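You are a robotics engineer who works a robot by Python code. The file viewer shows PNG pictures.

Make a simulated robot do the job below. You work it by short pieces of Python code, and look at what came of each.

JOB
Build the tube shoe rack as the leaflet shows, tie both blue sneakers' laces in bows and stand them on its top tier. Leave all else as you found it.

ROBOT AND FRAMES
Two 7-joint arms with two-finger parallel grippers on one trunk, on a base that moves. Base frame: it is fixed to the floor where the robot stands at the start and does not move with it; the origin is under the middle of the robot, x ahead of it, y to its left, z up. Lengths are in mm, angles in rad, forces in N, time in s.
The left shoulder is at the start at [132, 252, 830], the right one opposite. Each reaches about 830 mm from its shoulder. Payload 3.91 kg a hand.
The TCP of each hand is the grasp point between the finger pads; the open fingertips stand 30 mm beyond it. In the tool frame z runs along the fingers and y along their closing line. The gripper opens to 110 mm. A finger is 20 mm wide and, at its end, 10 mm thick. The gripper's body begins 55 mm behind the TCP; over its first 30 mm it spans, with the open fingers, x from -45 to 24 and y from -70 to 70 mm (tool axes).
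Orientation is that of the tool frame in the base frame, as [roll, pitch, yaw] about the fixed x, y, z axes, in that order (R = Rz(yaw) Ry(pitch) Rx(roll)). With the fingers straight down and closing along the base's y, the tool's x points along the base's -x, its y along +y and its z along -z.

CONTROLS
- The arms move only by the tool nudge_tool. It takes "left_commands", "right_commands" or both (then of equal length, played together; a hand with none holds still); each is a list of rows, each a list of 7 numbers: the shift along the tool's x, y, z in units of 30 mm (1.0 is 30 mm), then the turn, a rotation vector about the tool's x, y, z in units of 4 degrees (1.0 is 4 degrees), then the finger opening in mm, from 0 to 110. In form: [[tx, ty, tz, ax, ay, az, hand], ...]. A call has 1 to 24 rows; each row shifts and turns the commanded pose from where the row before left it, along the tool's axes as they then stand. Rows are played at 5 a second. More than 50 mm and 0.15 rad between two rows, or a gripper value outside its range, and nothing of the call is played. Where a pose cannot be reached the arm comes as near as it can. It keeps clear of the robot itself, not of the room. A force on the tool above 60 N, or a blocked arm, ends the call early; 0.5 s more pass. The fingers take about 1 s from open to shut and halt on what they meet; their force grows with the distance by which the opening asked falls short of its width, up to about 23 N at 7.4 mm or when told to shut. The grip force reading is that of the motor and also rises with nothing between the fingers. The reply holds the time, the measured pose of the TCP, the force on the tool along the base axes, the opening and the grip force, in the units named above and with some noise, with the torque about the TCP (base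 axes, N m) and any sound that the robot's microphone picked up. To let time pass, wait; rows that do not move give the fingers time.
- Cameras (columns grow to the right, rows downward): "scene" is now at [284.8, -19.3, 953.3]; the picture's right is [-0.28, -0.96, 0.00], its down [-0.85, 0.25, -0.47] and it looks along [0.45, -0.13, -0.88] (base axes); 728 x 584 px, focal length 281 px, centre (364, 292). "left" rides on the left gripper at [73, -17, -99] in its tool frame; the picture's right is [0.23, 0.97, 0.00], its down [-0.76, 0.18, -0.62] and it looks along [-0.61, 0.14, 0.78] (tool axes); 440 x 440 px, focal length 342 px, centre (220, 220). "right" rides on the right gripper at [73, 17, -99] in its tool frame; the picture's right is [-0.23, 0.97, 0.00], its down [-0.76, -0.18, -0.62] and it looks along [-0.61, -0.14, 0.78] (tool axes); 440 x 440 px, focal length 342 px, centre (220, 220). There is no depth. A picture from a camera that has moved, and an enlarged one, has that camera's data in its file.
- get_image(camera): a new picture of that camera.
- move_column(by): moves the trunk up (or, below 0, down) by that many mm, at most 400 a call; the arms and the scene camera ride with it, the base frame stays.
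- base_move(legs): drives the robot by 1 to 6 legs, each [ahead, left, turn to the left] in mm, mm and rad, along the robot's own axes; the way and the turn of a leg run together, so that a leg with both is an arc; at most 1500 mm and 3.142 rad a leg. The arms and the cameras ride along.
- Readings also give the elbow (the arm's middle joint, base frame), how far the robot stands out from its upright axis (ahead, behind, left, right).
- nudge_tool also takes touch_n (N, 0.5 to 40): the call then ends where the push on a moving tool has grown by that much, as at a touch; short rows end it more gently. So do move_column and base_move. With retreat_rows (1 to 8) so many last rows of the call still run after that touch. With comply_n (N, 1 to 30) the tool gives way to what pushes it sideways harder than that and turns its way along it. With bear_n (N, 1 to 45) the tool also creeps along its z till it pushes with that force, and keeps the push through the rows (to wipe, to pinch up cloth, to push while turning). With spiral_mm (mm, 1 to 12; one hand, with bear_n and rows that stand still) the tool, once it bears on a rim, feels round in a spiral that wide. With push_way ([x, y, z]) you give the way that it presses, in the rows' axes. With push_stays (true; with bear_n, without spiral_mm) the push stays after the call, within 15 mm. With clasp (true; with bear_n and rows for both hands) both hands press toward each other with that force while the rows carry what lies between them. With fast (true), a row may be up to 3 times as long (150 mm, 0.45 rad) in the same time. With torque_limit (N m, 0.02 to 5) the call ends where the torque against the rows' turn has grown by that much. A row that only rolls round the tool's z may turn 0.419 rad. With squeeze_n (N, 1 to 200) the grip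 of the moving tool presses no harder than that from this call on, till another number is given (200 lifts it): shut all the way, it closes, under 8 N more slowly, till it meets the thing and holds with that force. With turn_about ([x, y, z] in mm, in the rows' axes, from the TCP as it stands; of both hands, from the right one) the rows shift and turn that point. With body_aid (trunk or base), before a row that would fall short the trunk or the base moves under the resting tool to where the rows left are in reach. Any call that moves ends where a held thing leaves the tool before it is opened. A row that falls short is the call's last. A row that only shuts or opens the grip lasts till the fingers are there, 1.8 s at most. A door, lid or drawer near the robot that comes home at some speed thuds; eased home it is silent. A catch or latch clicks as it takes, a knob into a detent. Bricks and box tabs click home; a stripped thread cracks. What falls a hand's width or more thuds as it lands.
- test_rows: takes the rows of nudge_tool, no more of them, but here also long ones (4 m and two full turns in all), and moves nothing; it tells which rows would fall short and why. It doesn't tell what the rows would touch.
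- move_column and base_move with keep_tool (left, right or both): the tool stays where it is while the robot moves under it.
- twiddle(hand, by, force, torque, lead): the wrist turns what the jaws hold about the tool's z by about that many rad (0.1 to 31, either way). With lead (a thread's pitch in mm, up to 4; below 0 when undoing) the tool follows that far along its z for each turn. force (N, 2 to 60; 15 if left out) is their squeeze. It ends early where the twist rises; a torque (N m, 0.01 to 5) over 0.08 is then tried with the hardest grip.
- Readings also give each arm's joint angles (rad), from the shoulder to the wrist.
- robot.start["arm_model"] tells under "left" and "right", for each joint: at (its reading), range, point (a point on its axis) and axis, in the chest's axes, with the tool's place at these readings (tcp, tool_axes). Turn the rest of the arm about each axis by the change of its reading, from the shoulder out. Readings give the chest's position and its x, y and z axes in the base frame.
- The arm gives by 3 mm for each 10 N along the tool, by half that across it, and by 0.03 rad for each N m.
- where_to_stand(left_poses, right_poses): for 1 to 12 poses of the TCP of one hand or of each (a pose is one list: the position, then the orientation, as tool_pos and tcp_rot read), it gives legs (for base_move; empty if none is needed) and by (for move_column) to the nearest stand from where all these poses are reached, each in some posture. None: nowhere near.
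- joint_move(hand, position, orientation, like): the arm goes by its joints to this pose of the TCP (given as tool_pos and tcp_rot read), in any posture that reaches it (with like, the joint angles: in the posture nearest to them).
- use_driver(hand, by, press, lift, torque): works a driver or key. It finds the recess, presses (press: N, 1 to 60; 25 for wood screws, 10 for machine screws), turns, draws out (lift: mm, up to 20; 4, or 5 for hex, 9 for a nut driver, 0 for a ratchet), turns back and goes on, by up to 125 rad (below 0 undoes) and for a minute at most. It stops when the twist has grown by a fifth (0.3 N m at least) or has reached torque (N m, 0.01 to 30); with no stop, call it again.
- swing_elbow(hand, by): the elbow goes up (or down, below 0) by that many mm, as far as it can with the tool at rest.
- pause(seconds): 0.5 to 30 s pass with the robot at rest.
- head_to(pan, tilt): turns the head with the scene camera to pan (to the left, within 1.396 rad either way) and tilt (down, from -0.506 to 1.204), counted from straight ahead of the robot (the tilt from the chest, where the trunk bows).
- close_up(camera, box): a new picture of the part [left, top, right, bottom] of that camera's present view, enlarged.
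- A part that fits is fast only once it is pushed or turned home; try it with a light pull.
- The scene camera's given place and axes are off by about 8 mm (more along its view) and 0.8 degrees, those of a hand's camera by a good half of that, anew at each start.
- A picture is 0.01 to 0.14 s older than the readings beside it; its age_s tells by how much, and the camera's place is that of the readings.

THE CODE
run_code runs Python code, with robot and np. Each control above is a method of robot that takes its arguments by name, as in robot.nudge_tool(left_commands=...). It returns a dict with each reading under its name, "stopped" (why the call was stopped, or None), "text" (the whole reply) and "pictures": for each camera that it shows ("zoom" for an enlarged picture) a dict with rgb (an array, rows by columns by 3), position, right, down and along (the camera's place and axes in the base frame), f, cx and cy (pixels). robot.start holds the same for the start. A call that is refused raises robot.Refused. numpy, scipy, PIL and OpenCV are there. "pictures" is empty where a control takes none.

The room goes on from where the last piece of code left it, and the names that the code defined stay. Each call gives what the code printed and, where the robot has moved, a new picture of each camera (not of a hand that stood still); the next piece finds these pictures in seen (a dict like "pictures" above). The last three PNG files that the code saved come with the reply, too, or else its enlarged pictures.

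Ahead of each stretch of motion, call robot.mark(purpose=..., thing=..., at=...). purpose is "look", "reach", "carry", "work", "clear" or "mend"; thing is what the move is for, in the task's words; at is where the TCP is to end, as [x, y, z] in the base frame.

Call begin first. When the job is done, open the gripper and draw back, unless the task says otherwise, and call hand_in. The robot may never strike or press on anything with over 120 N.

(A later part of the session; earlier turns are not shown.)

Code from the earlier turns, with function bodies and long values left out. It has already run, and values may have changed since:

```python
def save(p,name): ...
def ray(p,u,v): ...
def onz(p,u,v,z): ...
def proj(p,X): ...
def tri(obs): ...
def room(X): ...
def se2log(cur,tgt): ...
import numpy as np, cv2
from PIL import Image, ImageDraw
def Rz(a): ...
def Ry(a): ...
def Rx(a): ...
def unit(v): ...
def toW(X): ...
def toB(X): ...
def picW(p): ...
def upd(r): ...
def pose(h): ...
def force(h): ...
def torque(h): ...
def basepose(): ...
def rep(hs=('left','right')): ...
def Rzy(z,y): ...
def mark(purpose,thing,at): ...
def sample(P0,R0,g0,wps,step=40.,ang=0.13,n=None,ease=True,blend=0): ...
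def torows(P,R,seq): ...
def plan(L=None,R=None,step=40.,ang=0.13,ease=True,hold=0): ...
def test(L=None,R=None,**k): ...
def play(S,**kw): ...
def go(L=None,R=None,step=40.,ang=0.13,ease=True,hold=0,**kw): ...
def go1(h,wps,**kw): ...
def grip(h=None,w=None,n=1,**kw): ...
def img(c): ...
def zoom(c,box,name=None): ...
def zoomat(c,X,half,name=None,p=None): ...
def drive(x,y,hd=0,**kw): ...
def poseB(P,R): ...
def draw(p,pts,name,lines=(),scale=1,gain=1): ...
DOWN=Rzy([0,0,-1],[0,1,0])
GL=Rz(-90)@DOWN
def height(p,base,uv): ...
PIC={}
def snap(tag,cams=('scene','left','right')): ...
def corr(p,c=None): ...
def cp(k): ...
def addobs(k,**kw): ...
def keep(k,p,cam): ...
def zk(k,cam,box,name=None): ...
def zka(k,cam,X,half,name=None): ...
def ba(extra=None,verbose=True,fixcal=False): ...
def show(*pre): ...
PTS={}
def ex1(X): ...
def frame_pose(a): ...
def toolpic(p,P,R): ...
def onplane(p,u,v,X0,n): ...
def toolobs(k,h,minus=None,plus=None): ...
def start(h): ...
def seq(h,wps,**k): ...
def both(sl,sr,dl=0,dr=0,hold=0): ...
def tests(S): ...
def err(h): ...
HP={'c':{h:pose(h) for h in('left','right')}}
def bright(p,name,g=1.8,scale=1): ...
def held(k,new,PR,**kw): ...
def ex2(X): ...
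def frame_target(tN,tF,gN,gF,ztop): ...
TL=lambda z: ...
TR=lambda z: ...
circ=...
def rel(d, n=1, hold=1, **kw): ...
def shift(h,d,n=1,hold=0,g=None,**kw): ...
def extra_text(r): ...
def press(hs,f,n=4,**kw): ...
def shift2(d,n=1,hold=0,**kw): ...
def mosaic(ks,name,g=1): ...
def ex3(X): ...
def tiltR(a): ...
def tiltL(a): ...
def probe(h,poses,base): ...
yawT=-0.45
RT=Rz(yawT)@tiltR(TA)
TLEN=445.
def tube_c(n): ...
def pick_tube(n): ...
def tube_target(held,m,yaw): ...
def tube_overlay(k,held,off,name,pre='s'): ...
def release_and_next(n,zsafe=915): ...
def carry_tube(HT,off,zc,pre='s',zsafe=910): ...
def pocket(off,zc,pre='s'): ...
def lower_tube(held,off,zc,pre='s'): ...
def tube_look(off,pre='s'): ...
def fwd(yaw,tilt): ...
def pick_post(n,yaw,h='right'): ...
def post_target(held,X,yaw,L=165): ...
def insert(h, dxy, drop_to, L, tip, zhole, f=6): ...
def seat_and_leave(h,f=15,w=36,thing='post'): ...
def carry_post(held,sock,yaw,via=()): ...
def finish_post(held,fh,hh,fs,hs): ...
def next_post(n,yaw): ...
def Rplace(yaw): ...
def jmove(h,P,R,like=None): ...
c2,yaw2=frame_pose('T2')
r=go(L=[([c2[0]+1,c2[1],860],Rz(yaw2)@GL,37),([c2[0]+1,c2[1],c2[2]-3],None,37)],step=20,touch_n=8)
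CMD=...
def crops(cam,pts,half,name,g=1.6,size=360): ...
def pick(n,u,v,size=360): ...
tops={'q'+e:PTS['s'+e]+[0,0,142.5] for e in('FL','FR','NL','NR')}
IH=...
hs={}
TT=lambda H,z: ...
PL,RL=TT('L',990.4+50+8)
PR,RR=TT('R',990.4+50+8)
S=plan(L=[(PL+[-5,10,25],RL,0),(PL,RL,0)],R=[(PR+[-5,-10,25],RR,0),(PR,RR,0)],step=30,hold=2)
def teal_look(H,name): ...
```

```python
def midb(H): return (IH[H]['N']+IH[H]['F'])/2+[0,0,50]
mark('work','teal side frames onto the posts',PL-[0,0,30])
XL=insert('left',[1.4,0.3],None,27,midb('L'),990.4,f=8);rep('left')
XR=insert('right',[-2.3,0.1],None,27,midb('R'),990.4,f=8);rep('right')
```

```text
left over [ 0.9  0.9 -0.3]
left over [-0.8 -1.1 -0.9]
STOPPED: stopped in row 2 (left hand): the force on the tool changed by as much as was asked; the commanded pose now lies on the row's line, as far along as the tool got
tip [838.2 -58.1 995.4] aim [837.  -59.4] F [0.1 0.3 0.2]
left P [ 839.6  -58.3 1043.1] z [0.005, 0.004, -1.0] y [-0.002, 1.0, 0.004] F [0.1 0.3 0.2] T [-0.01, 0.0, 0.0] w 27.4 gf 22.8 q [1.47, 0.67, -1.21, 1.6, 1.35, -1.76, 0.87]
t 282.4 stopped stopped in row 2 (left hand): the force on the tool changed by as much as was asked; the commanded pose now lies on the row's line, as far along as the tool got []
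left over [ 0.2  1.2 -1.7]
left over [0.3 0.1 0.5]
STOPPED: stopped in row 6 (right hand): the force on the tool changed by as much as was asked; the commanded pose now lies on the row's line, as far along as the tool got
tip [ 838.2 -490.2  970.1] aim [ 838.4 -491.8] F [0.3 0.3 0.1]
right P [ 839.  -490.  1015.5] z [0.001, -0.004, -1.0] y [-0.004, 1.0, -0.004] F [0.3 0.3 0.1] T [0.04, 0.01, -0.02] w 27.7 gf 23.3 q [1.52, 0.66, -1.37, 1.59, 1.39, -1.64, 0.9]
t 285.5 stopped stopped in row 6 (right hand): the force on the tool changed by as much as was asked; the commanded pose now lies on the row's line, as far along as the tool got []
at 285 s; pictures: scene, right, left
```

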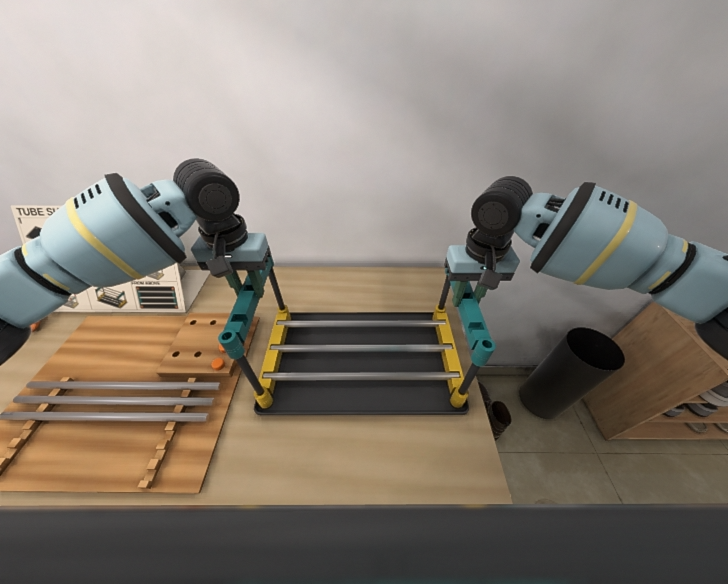

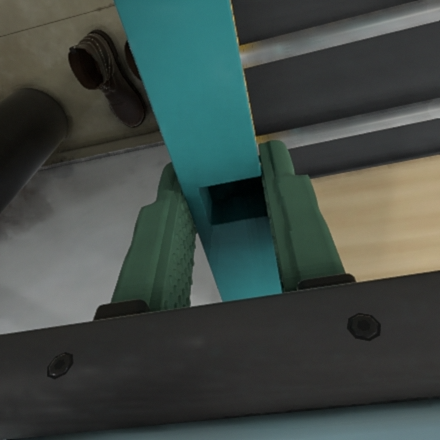

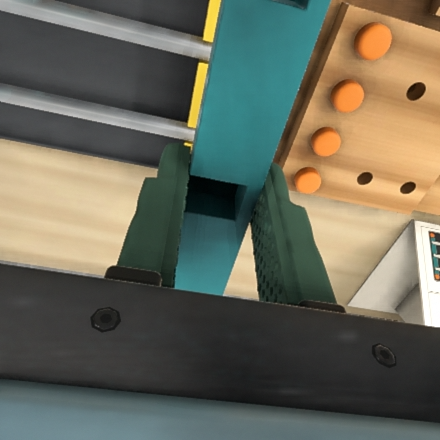

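```python
shift('left',[-1,-1.2,0.3],hold=1);rep('left')
r=shift('left',[0,0,-24],n=6,touch_n=7)
P,R=pose('left');X=P+R@midb('L');print(X)
if X[2]>985:
    r=shift('left',[0,0,0],n=3,bear_n=12,spiral_mm=3);extra_text(r)
    P,R=pose('left');X=P+R@midb('L');print(X)
rep()
teal_look('L','z0.png');teal_look('R','z1.png')
```

```text
left P [ 838.1  -59.9 1044.5] z [0.003, 0.004, -1.0] y [-0.002, 1.0, 0.004] F [-0.2  0.1 -1.1] T [0.0, 0.01, -0.01] w 27.4 gf 22.7 q [1.47, 0.67, -1.21, 1.6, 1.35, -1.76, 0.88]
t 285.9 stopped None []
STOPPED: stopped in row 3 (left hand): the force on the tool changed by as much as was asked; the commanded pose now lies on the row's line, as far along as the tool got
[836.9 -60.1 996.5]
  > the left tool went since the first touch: [-0.9, 2.1, 0.1]
[836.1 -61.9 994.9]
left P [ 837.5  -61.8 1042.6] z [0.005, -0.003, -1.0] y [0.015, 1.0, -0.003] F [0.2 0.5 7.6] T [0.05, 0.08, 0.05] w 27.4 gf 22.9 q [1.45, 0.65, -1.18, 1.6, 1.33, -1.78, 0.86]
right P [ 838.9 -490.3 1015.5] z [0.003, -0.004, -1.0] y [-0.004, 1.0, -0.004] F [-0.6  0.5 -0.5] T [-0.04, 0.04, 0.01] w 27.7 gf 22.9 q [1.52, 0.66, -1.37, 1.59, 1.39, -1.64, 0.9]
t 304.0 stopped None []
L [array([0.2, 0.3, 4.5]), array([-0.5, -4.3,  4.4])]
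R [array([  1.3,   1.8, -20.8]), array([ -0.3,   2. , -19.9])]
at 304 s; pictures: scene, left, z0.png, tmp.png, z1.png
```

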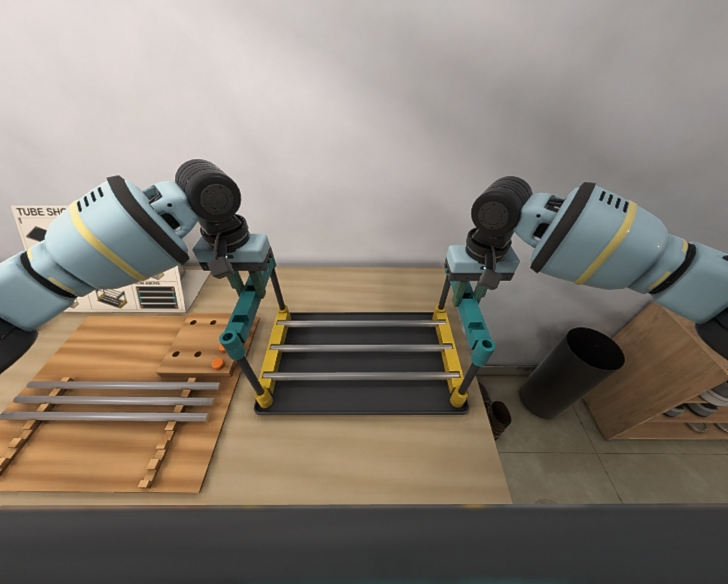

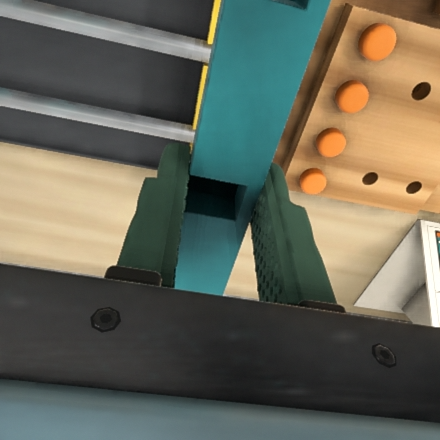

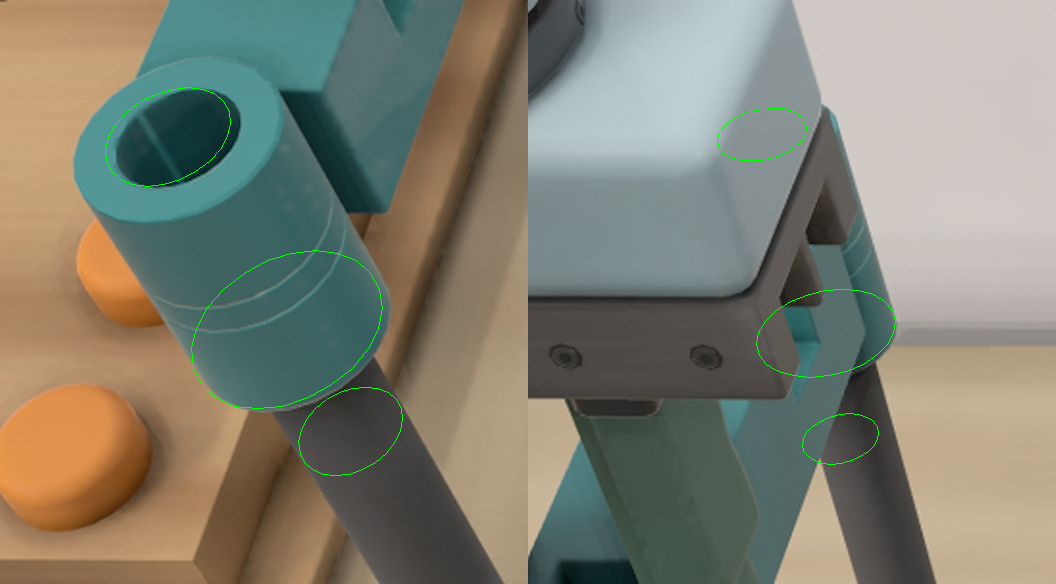

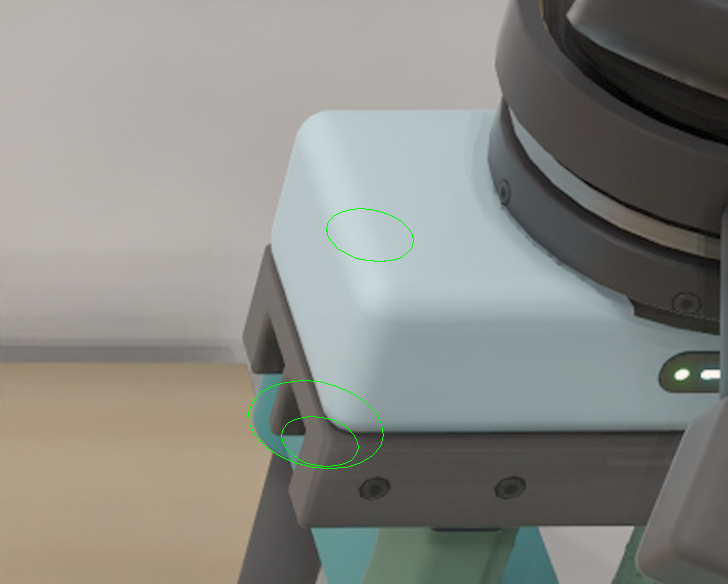

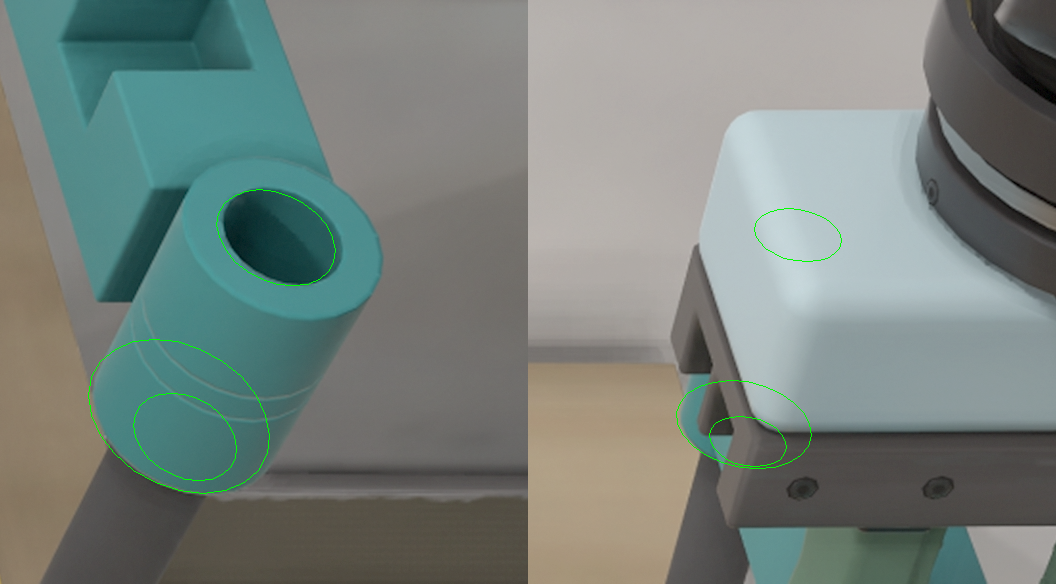

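```python
r=shift('right',[0,0,-5],n=2,hold=1);rep('right');print(pose('right')[0]+pose('right')[1]@midb('R'))
shift('right',[0,0,4.5])
mark('clear','right teal side frame',[850,-210,1115])
grip('right',45);CMD={}
PL,RL=TT('L',990.4+50+12)
P,R=pose('right');Rl=Rz(8)@tiltR(45)
sr=seq('right',[(P+[0,0,55],R,45),([840,-380,1110],Rz(-50)@tiltR(20),30),([850,-215,1115],Rl,26)])
sl=seq('left',[(PL+[0,0,2.0],RL,0)],n=2)
S=both(sl,sr,hold=2)
if tests(S):
    play(S);rep();snap('w')
    P,R=pose('left');s=[P+R@IH['L'][e] for e in 'NF']
    crops('right',{'rN':PTS['qNL']+[0,0,5],'rF':PTS['qFL']+[0,0,5]},37,'z0.png',size=440)
    crops('scene',{'sN':PTS['qNL']+[0,0,5],'sF':PTS['qFL']+[0,0,5]},25,'z1.png',size=440)
```

```text
right P [ 839.6 -489.6 1014.7] z [0.003, -0.004, -1.0] y [-0.004, 1.0, -0.004] F [-0.8 -0.8  9.8] T [-0.07, 0.14, 0.01] w 27.7 gf 23.1 q [1.52, 0.65, -1.37, 1.58, 1.39, -1.64, 0.9]
t 304.9 stopped None []
[ 838.9 -489.8  969.3]
every row is in reach
left P [ 838.4  -59.9 1049.8] z [0.005, 0.004, -1.0] y [-0.016, 1.0, 0.004] F [ 0.2  0.4 -1.3] T [0.0, 0.03, 0.0] w 27.4 gf 23.0 q [1.45, 0.66, -1.17, 1.61, 1.34, -1.79, 0.89]
right P [ 848.6 -214.8 1114.6] z [-0.098, 0.704, -0.704] y [-0.99, -0.138, 0.0] F [ 0.8 -0.2 -0.6] T [0.02, -0.02, -0.01] w 25.7 gf 0.0 q [1.47, 0.2, -1.1, 1.28, 1.71, -1.28, -0.75]
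t 310.5 stopped None []
at 311 s; pictures: scene, right, left, z0.png, z1.png
```

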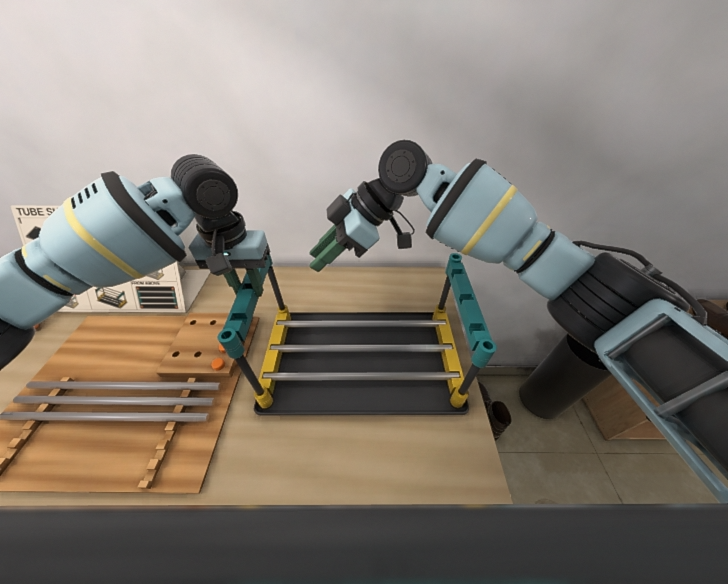

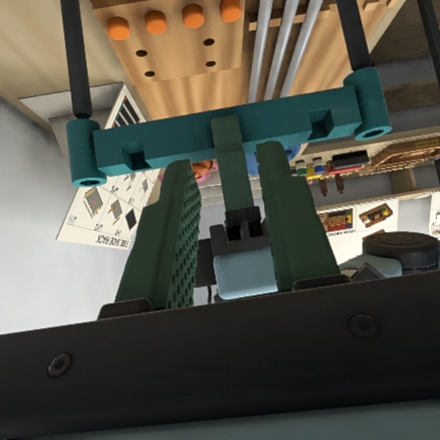

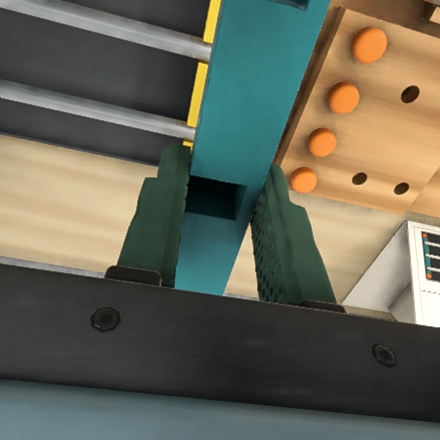

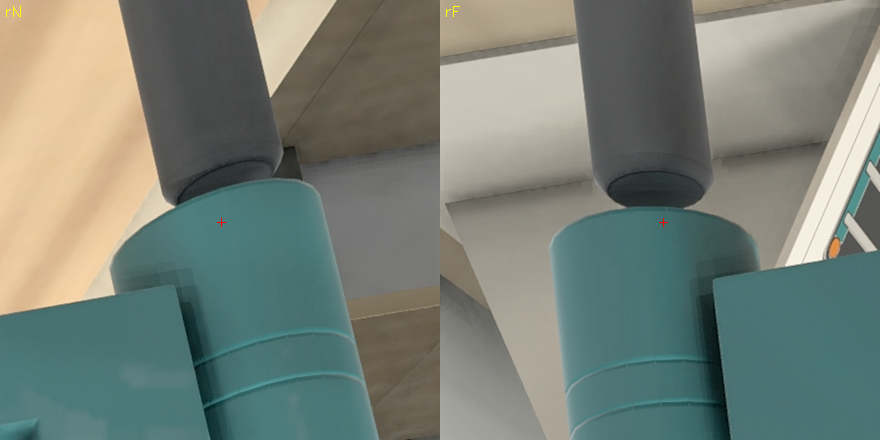

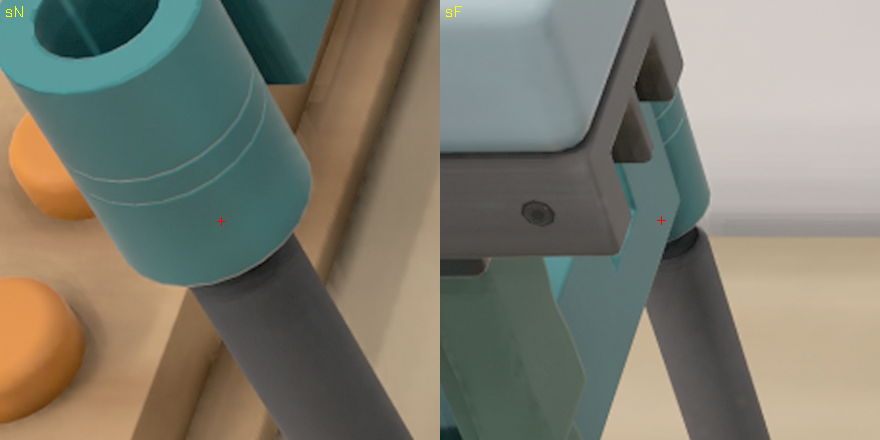

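```python
def az(k,u,v):
    o,d=ray(corr(PIC['z_'+k]),u,v);return o[:2],np.arctan2(d[1],d[0])
def axis_xy(lines):
    A_=[];b_=[]
    for o,a in lines:
        n=np.array([-np.sin(a),np.cos(a)]);A_.append(n);b_.append(n@o)
    return np.linalg.solve(np.array(A_),np.array(b_))
def mid(k,p1,p2):
    o,a=az(k,*p1);o,b=az(k,*p2);return o,(a+b)/2
pN=axis_xy([mid('rN',(162,195),(282,150)),mid('sN',(193,290),(293,237))])
sN=axis_xy([mid('rN',(111,268),(321,196)),mid('sN',(128,263),(308,168))])
pF=axis_xy([mid('rF',(153,170),(273,178)),mid('sF',(207,305),(268,238))])
o,a=az('sF',269,188);dist=np.linalg.norm(pF-o)
sF=axis_xy([mid('rF',(111,248),(319,252)),(o,a+np.arcsin(13.7/dist))])
print('near post',pN,'socket',sN,sN-pN);print('far post',pF,'socket',sF,sF-pF);print(np.linalg.norm(pF-pN),np.linalg.norm(sF-sN))
P,R=pose('left');print([P+R@(IH['L'][e]+[0,0,50]) for e in 'NF'])
o,a=az('rN',162,195);o,b=az('rN',282,150);print('post d',abs(a-b)*np.linalg.norm(pN-o));o,a=az('rN',111,268);o,b=az('rN',321,196);print('sock d',abs(a-b)*np.linalg.norm(pN-o))
```

```text
near post [716.6 -61.1] socket [719. -60.] [2.3 1.2]
far post [955.3 -59.1] socket [957.7 -54.8] [2.4 4.2]
238.6619733356733 238.79303418058623
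[array([ 719. ,  -61.6, 1002.1]), array([ 955. ,  -57.9, 1002. ])]
post d 16.05065201262789
sock d 28.008651878553803
at 311 s; pictures: none, as the robot has not moved
```

```python
P,R=pose('left');Rn=Rz(-0.68)@R
mark('work','left teal side frame onto the posts',P-[0,0,30])
tgt=P+[-2.35,-2.5,-3.5]
rel({'left':(tgt,Rn)},hold=2);err('left');rep('left')
crops('right',{'rN':PTS['qNL']+[0,0,5],'rF':PTS['qFL']+[0,0,5]},37,'z0.png',size=440)
crops('scene',{'sN':PTS['qNL']+[0,0,5],'sF':PTS['qFL']+[0,0,5]},25,'z1.png',size=440)
```

```text
left err [-0.8  0.7 -0.4] mrad [1.  0.  3.9]
left P [ 835.2  -61.8 1045.9] z [0.005, 0.005, -1.0] y [-0.008, 1.0, 0.005] F [-0.3  0.3 -1.1] T [-0.01, -0.0, -0.01] w 27.4 gf 22.8 q [1.45, 0.66, -1.17, 1.62, 1.33, -1.79, 0.89]
t 311.2 stopped None []
at 311 s; pictures: scene, left, z0.png, z1.png
```

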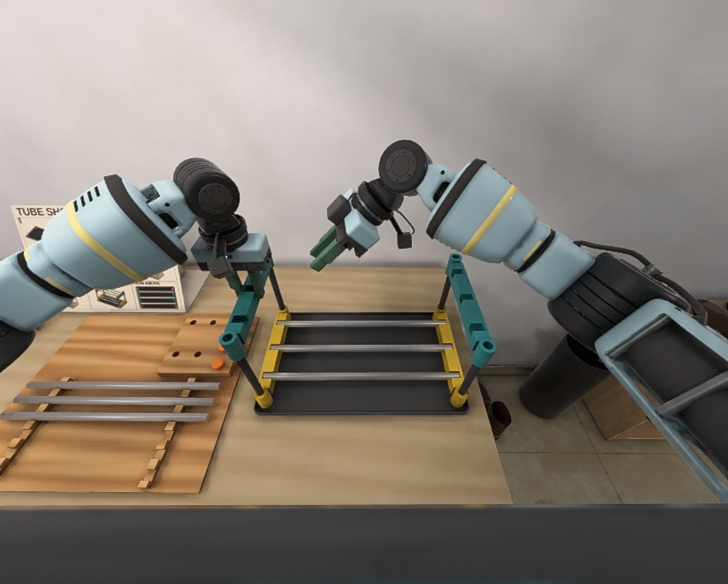

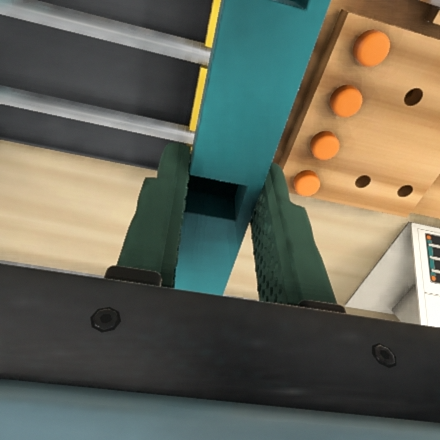

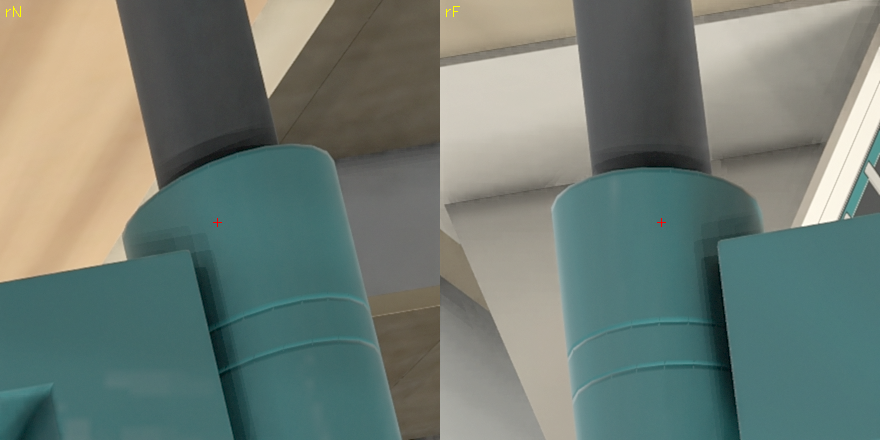

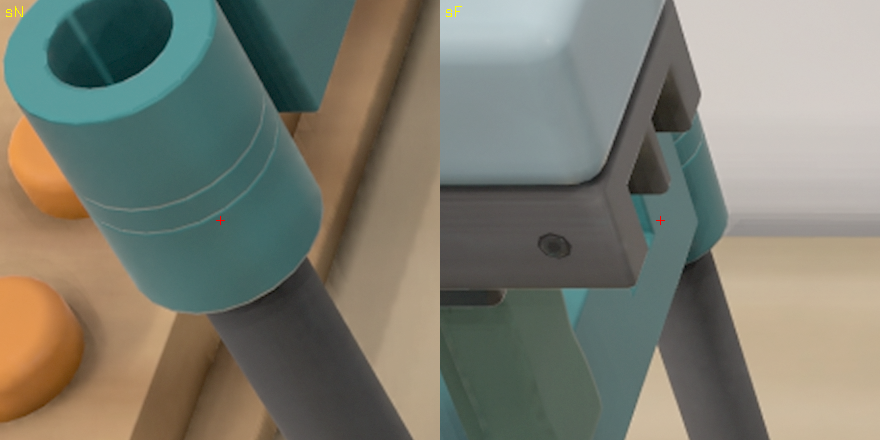

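```python
pN=axis_xy([mid('rN',(158,185),(275,138)),mid('sN',(209,315),(307,260))])
sN=axis_xy([mid('rN',(124,235),(334,163)),mid('sN',(138,288),(319,195))])
pF=axis_xy([mid('rF',(152,170),(271,170)),mid('sF',(218,343),(272,252))])
o,a=az('sF',287,213);dist=np.linalg.norm(pF-o)
sF=axis_xy([mid('rF',(112,212),(321,212)),(o,a+np.arcsin(14/dist))])
print('near',pN,sN-pN,'far',pF,sF-pF)
d=-((sN-pN)+(sF-pF))/2
if np.linalg.norm(d)>0.6: shift('left',[d[0],d[1],0],hold=1);rep('left')
r=shift('left',[0,0,-31],n=8,touch_n=8)
P,R=pose('left');X=P+R@midb('L');print(X);rep('left')
```

```text
near [716.6 -61.2] [-0.2 -0.2] far [955.1 -59. ] [0.3 1.2]
STOPPED: stopped in row 8 (left hand): the force on the tool changed by as much as was asked; the commanded pose now lies on the row's line, as far along as the tool got
[833.7 -62.3 974.5]
left P [ 835.1  -62.5 1022.2] z [0.005, 0.005, -1.0] y [-0.008, 1.0, 0.005] F [-0.4 -0.2  1.1] T [0.02, 0.02, 0.0] w 27.4 gf 22.9 q [1.41, 0.66, -1.18, 1.61, 1.3, -1.75, 0.88]
t 313.5 stopped stopped in row 8 (left hand): the force on the tool changed by as much as was asked; the commanded pose now lies on the row's line, as far along as the tool got []
at 313 s; pictures: scene, left
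```

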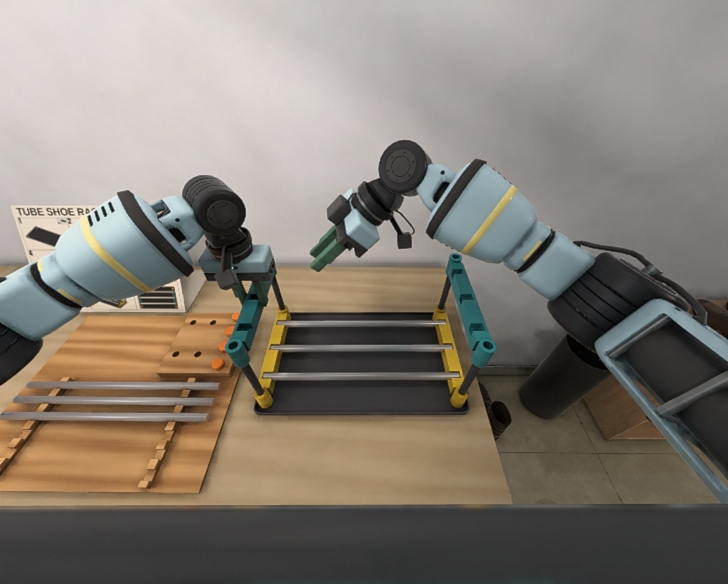

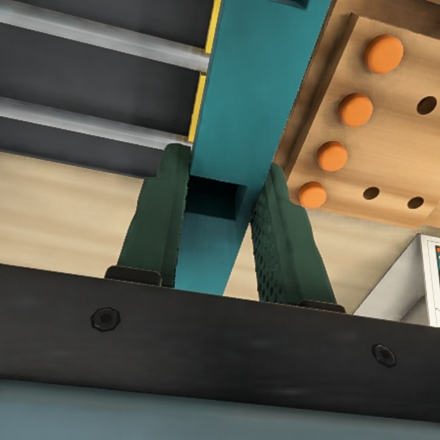

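```python
r=shift('left',[0,0,-6],n=2,hold=1);rep('left');print(pose('left')[0]+pose('left')[1]@midb('L'))
shift('left',[0,0,5])
mark('clear','left teal side frame',[740,80,1120])
grip('left',45);CMD={}
P,R=pose('left')
S=plan(L=[(P+[0,0,55],R,45),([730,100,1110],DOWN,45)],hold=2)
if tests(S):
    play(S);snap('x')
    up={'k'+e:PTS['q'+e]*[1,1,0]+[0,0,1019] for e in('FL','FR','NL','NR')}
    crops('scene',up,25,'z0.png',g=1.2)
    crops('right',{'r'+k:v for k,v in up.items() if k[2]=='L'},37,'z1.png',g=1.2)
```

```text
left P [ 835.1  -62.4 1022. ] z [0.005, 0.003, -1.0] y [-0.008, 1.0, 0.003] F [ 0.3  0.3 10.2] T [0.01, 0.17, 0.03] w 27.4 gf 23.2 q [1.4, 0.66, -1.18, 1.61, 1.3, -1.74, 0.88]
t 314.1 stopped None []
[833.8 -62.3 974.3]
every row is in reach
at 318 s; pictures: scene, left, z0.png, z1.png
```

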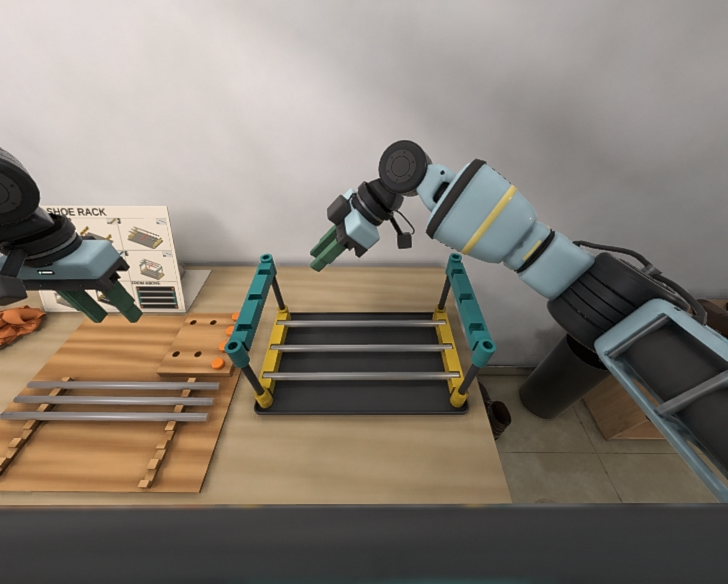

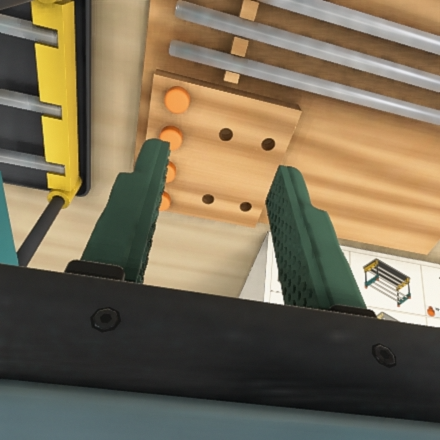

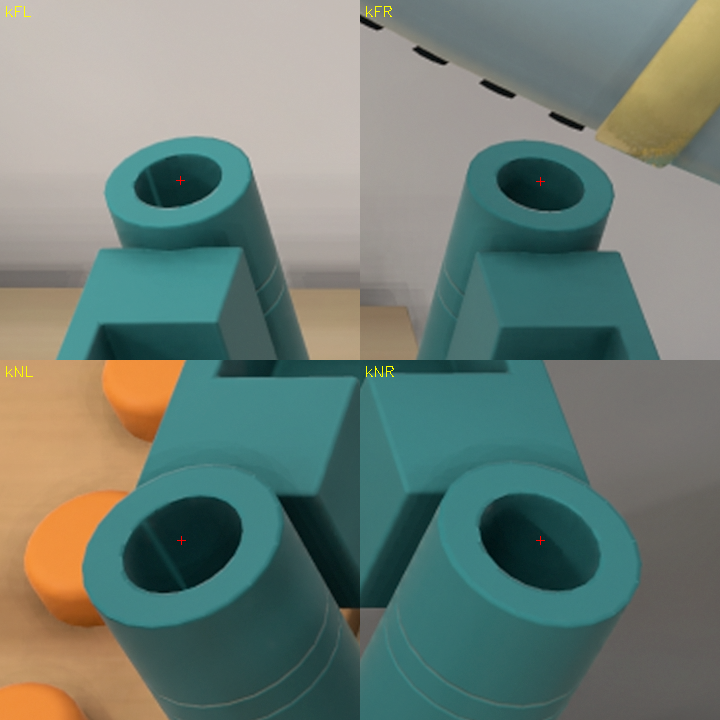

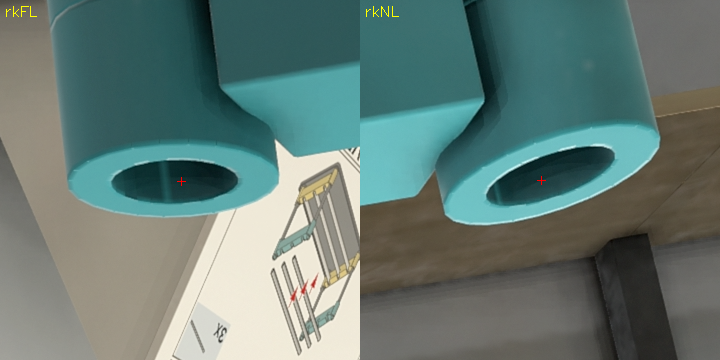

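```python
a=tri([pick('kFL',178,181),pick('rkFL',175,181)]);b=tri([pick('kNL',182,544),pick('rkNL',551,174)]);print(a,b)
zk_=(a[0][2]+b[0][2])/2
for n,uv in dict(kFL=(178,181),kFR=(540,184),kNL=(182,544),kNR=(540,542)).items():
    PTS[n]=onz(*pick(n,*uv),zk_);print(n,PTS[n])
print([np.linalg.norm(PTS[a]-PTS[b]) for a,b in(('kFL','kNL'),('kFR','kNR'),('kFL','kFR'),('kNL','kNR'))])
for base in [(340,65),(340,90)]:
    probe('right',[([700,100,1080],RT),([678,265,825],RT),([748,265,825],RT),([700,265,1060],RT),([758,-283,1025],RT),([910,-283,1025],RT)],base)
```

```text
(array([ 955.6,  -58.5, 1018.3]), [0.2, 0.2]) (array([ 716.9,  -61.2, 1019. ]), [0.4, 0.4])
kFL [ 954.8  -58.8 1018.6]
kFR [ 956.  -491.9 1018.6]
kNL [ 717.5  -60.7 1018.6]
kNR [ 718.7 -492.8 1018.6]
[np.float64(237.30854879216395), np.float64(237.26989893161695), np.float64(433.07766962463046), np.float64(432.1372513390021)]
(340, 65) every row is in reach
(340, 90) every row is in reach
at 318 s; pictures: scene
```

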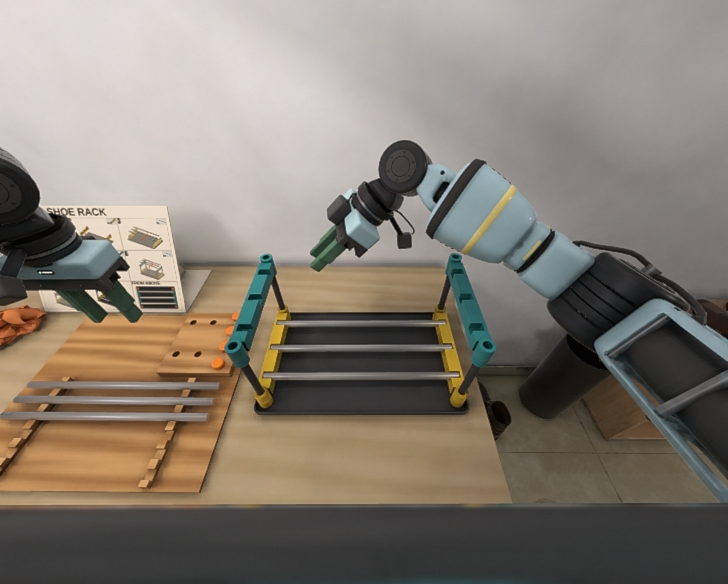

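```python
RTL=Rz(yawT)@tiltL(25)
probe('left',[([700,265,950],RTL),([678,283,825],RTL),([748,283,825],RTL),([748,283,1080],RTL),([758,-268,1025],RTL),([912,-268,1060],RTL),([912,-268,1025],RTL)],basepose()[:2])
Pg=tube_c(4)-21*RTL[:,2]+[-0.7,0,0]
mark('reach','fourth tube',Pg)
sl=seq('left',[([690,260,1000],Rz(25)@RTL,28),(Pg+[0,6,40],RTL,26)])
sr=seq('right',[([760,-620,1120],Rz(-20)@tiltR(10),36)])
S=both(sl,sr,hold=2)
if tests(S):
    play(S);rep();err('left');snap('y')
    def tube_lines(k,name,ns): draw(cp(k),[],name,lines=[[tube_c(i)+Rz(yawT)@np.array([s*8,y,0]) for y in(-222,0,60)] for i in ns for s in(-1,1)],scale=2)
    tube_lines('yl','z0.png',(4,5,6))
    crops('scene',{f'U{i}':PTS[f'U{i}'] for i in(4,5)},25,'z1.png',g=1)
```

```text
[ 337.4 -288.5] left hand would fall short: row 6, 7 (row 6: the arm would meet the other arm; short by 113.0 mm and 0.0 rad; the last pose is in reach with the trunk moved by -50.0 mm; with body_aid the robot looks for a place from which the rows are in reach)
every row is in reach
left P [680.2 289.5 862.5] z [-0.002, -0.426, -0.905] y [1.0, -0.005, 0.001] F [-0.9 -0.5  0. ] T [0.02, -0.03, 0.02] w 26.4 gf 0.1 q [1.11, 1.37, -1.49, 1.21, 2.13, -1.16, -1.99]
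right P [ 759.5 -618.7 1119.4] z [0.059, 0.162, -0.985] y [-0.94, 0.342, -0.001] F [-0.5  0.2 -0.1] T [0.04, 0.01, 0.02] w 34.7 gf 0.0 q [1.52, 1.16, -1.1, 1.92, 1.65, -1.69, -0.47]
t 321.1 stopped None []
left err [ 1.1  0.5 -2.7] mrad [-3.7 -0.5  2.8]
at 321 s; pictures: scene, right, left, z0.png, z1.png
```

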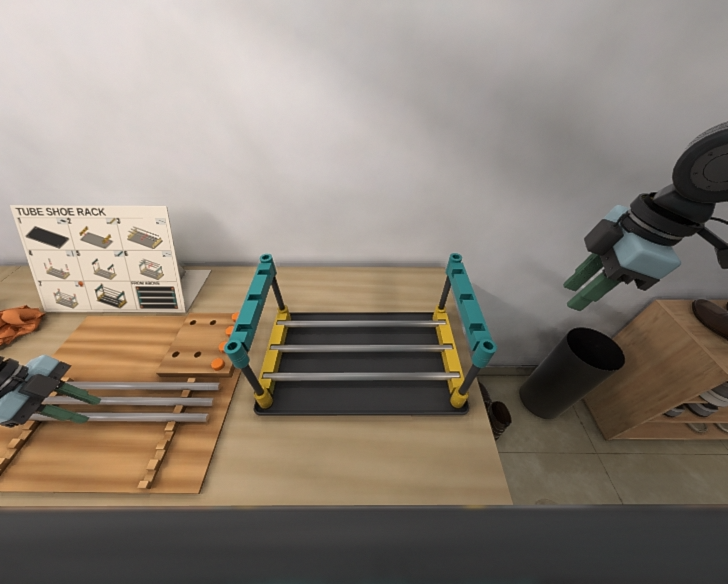

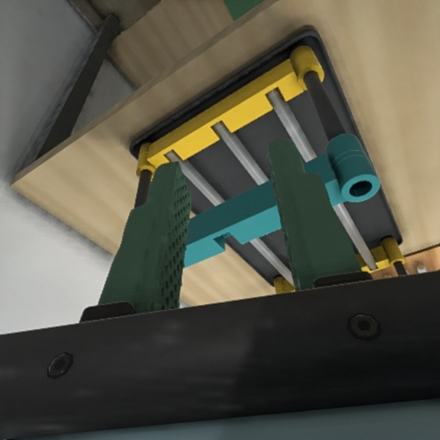

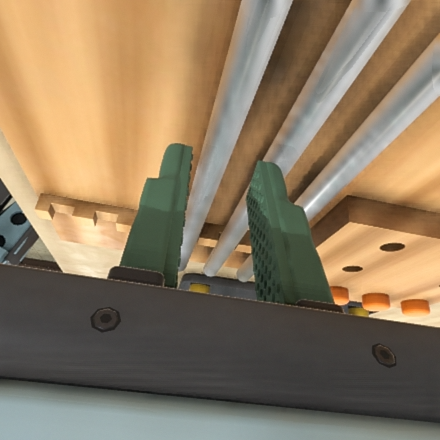

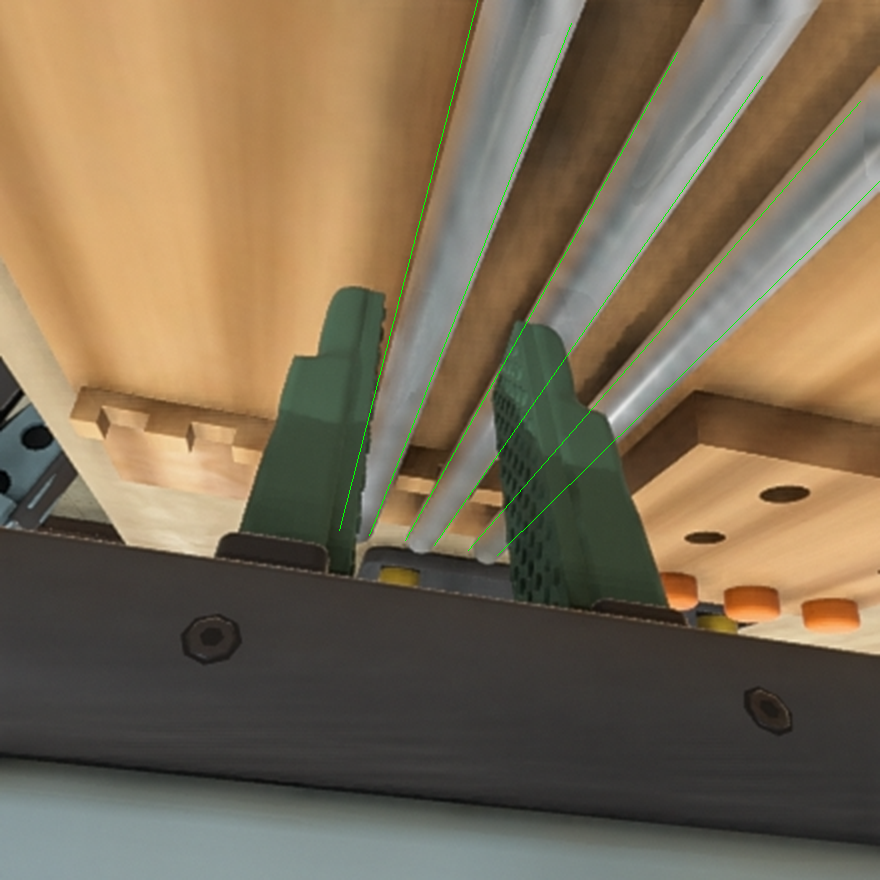

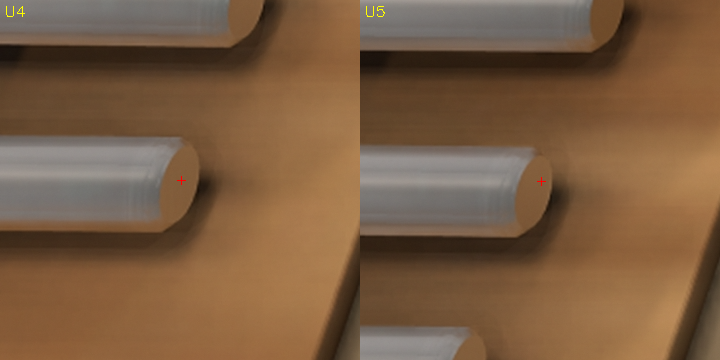

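```python
print(onz(*pick('U4',180,185),806.3),onz(*pick('U5',534,193),806.3),PTS['U4'],PTS['U5'])
PTS['U4']=(PTS['U4']+onz(*pick('U4',180,185),806.3))/2;PTS['U5']=onz(*pick('U5',534,193),806.3)+[.4,0,0]
YB=0.
def pocket(off,zc,pre='k'):
    E=[]
    for H in 'LR':
        n,f=PTS[pre+'N'+H],PTS[pre+'F'+H];E.append((n+f)/2+unit(f-n)*off)
    m=(E[0]+E[1])/2+[0,YB,0];m[2]=zc;d=E[0]-E[1]
    return m,np.degrees(np.arctan2(d[1],d[0]))-90
def pick_tubeL(n):
    tc=tube_c(n);Pg=tc-20.5*RTL[:,2]+[-0.2,0,0]
    CMD['left']=None
    r=go(L=[(Pg,RTL,26)],step=20,touch_n=8,hold=1)
    if r['stopped']: rep('left');return None
    grip('left',0);rep('left');P,R=pose('left')
    t=R.T@(tc-P);t[1]=0;ax=R.T@Rz(yawT)@np.array([0,1.,0]);ax[1]=0;print(t)
    return t,unit(ax)
def tube_targetL(held,m,yaw):
    t,ax=held;Mt=np.column_stack([ax,[0,1,0],np.cross(ax,[0,1,0])])
    a=Rz(yaw)@np.array([0,1.,0]);y=Rz(yaw)@np.array([1.,0,0]);R=np.column_stack([a,y,np.cross(a,y)])@Mt.T
    return m-R@t,R
ZC=1005.1
def carry_tubeL(HT,off):
    m,yw=pocket(off,ZC+21);Q,M=tube_targetL(HT,m,yw);P,R=pose('left');CMD['left']=None
    S=plan(L=[(P+[0,5,50],R,0),([P[0]+15,270,1020],R,0),([P[0]+30,200,1080],R,0),(Q+[-15,60,38],M,0),(Q+[0,0,18],M,0),(Q,M,0)],hold=2)
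    if not tests(S): return False
    mark('carry','tube',Q-[0,0,21]);play(S);err('left');return True
def tube_lookL(held,off):
    P,R=pose('left');t,ax=held;c=P+R@t;a=R@ax;u=unit(np.cross(a,[0,0,1]));v=np.cross(u,a)
    L=[[c+s*a*(TLEN/2-.3)+7*(np.cos(x)*u+np.sin(x)*v) for x in np.linspace(0,2*np.pi,25)] for s in(-1,1)]
    ims=[]
    for H,s in(('L',1),('R',-1)):
        n,f=PTS['kN'+H],PTS['kF'+H];e=(n+f)/2+unit(f-n)*off-[0,0,6.5];d=unit(f-n);o=s*np.cross([0,0,1],d)
        L.append([e-13.7*o-8.4*d,e+8.4*o-8.4*d,e+8.4*o+8.4*d,e-13.7*o+8.4*d])
        zka('kt'+H,'scene',e+[0,0,5],25);draw(cp('kt'+H),[],'/tmp/t.png',lines=L);ims.append(np.array(Image.open('/tmp/t.png'))[90:490,110:610])
    save(np.hstack(ims),'z0.png');print('centre',c,'want',pocket(off,ZC)[0])
HT=pick_tubeL(4)
if HT is not None and carry_tubeL(HT,75): tube_lookL(HT,75)
```

```text
[677.   51.4 806.3] [710.6  51.8 806.3] [677.9  51.6 806.2] [713.   51.4 806.1]
left P [678.3 280.6 824.8] z [-0.001, -0.42, -0.908] y [1.0, -0.007, 0.001] F [ 2.6 -0.8 -0.3] T [0.02, -0.01, 0.0] w 14.6 gf 23.1 q [1.04, 1.31, -1.49, 1.16, 2.14, -1.08, -2.02]
t 323.8 stopped None []
[ 1.8  0.  19.6]
every row is in reach
left err [-0.1  1.3 -0.4] mrad [4.  1.5 1.3]
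centre [ 911.6 -274.3 1025.6] want [ 911.8 -275.6 1005.1]
at 329 s; pictures: scene, left, t.png, z0.png
```

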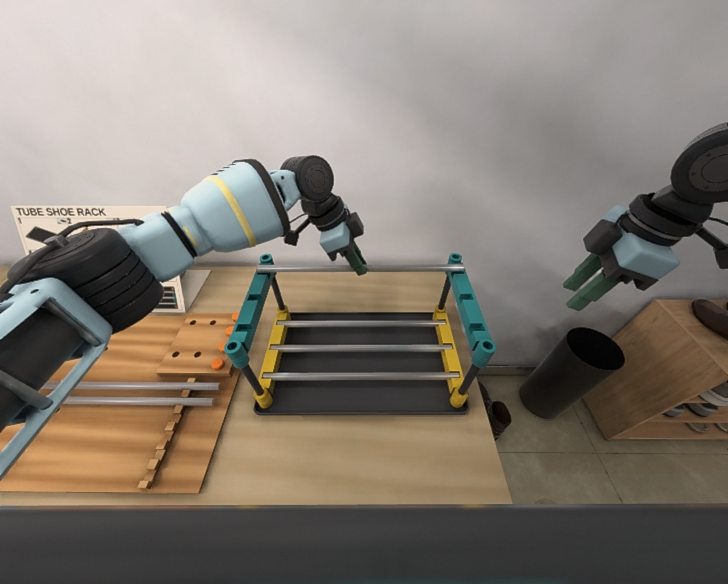

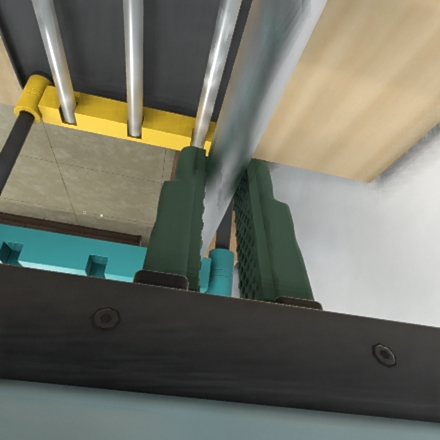

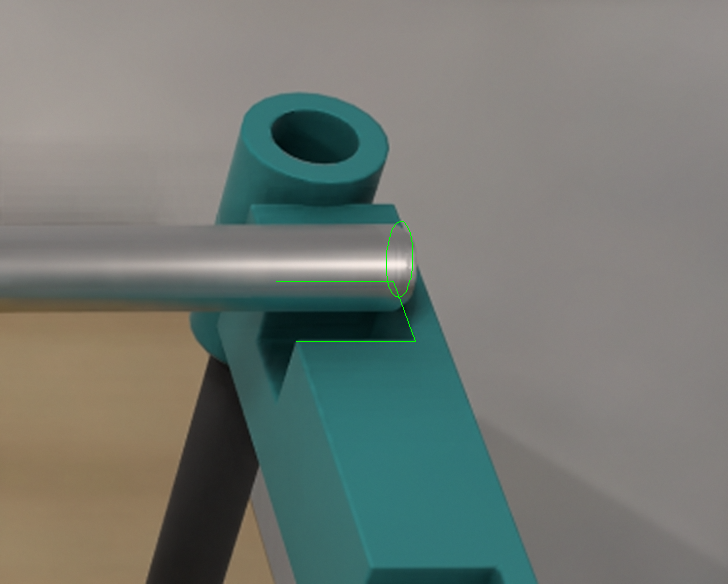

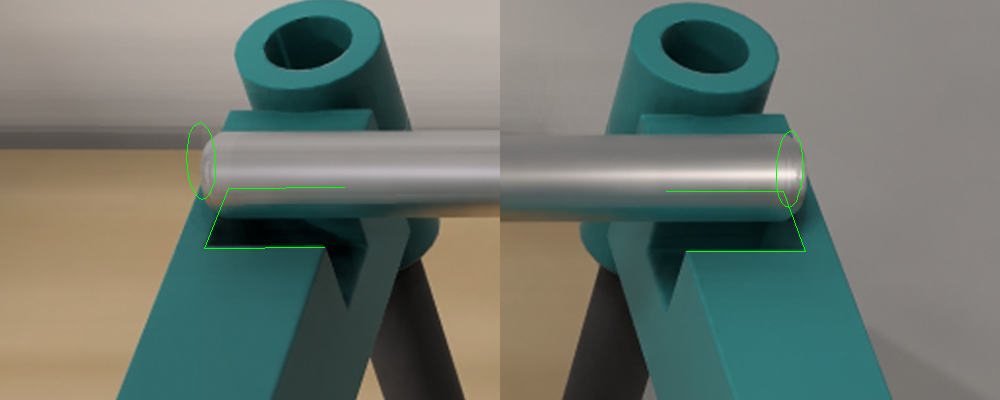

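```python
YB=1.3
def lower_tubeL(held,off):
    m,yw=pocket(off,ZC+20);Q,M=tube_targetL(held,m,yw)
    P,R=pose('left');e=Q-P
    if np.linalg.norm(e[:2])>1: rel({'left':(Q,M)},hold=1);err('left');P,R=pose('left');e=Q-P
    r=shift('left',[e[0]*.7,e[1]*.7,-21+e[2]],n=6,touch_n=7)
    P,R=pose('left');c=P+R@held[0];print('F',force('left'),'T',np.round(torque('left'),2));return c[2]-ZC
dz=lower_tubeL(HT,75);tube_lookL(HT,75)
```

```text
STOPPED: stopped in row 6 (left hand): the force on the tool changed by as much as was asked; the commanded pose now lies on the row's line, as far along as the tool got
F [0.  0.  1.1] T [ 0. -0. -0.]
centre [ 911.1 -273.8 1008.3] want [ 911.8 -274.3 1005.1]
at 331 s; pictures: scene, left, t.png, z0.png
```

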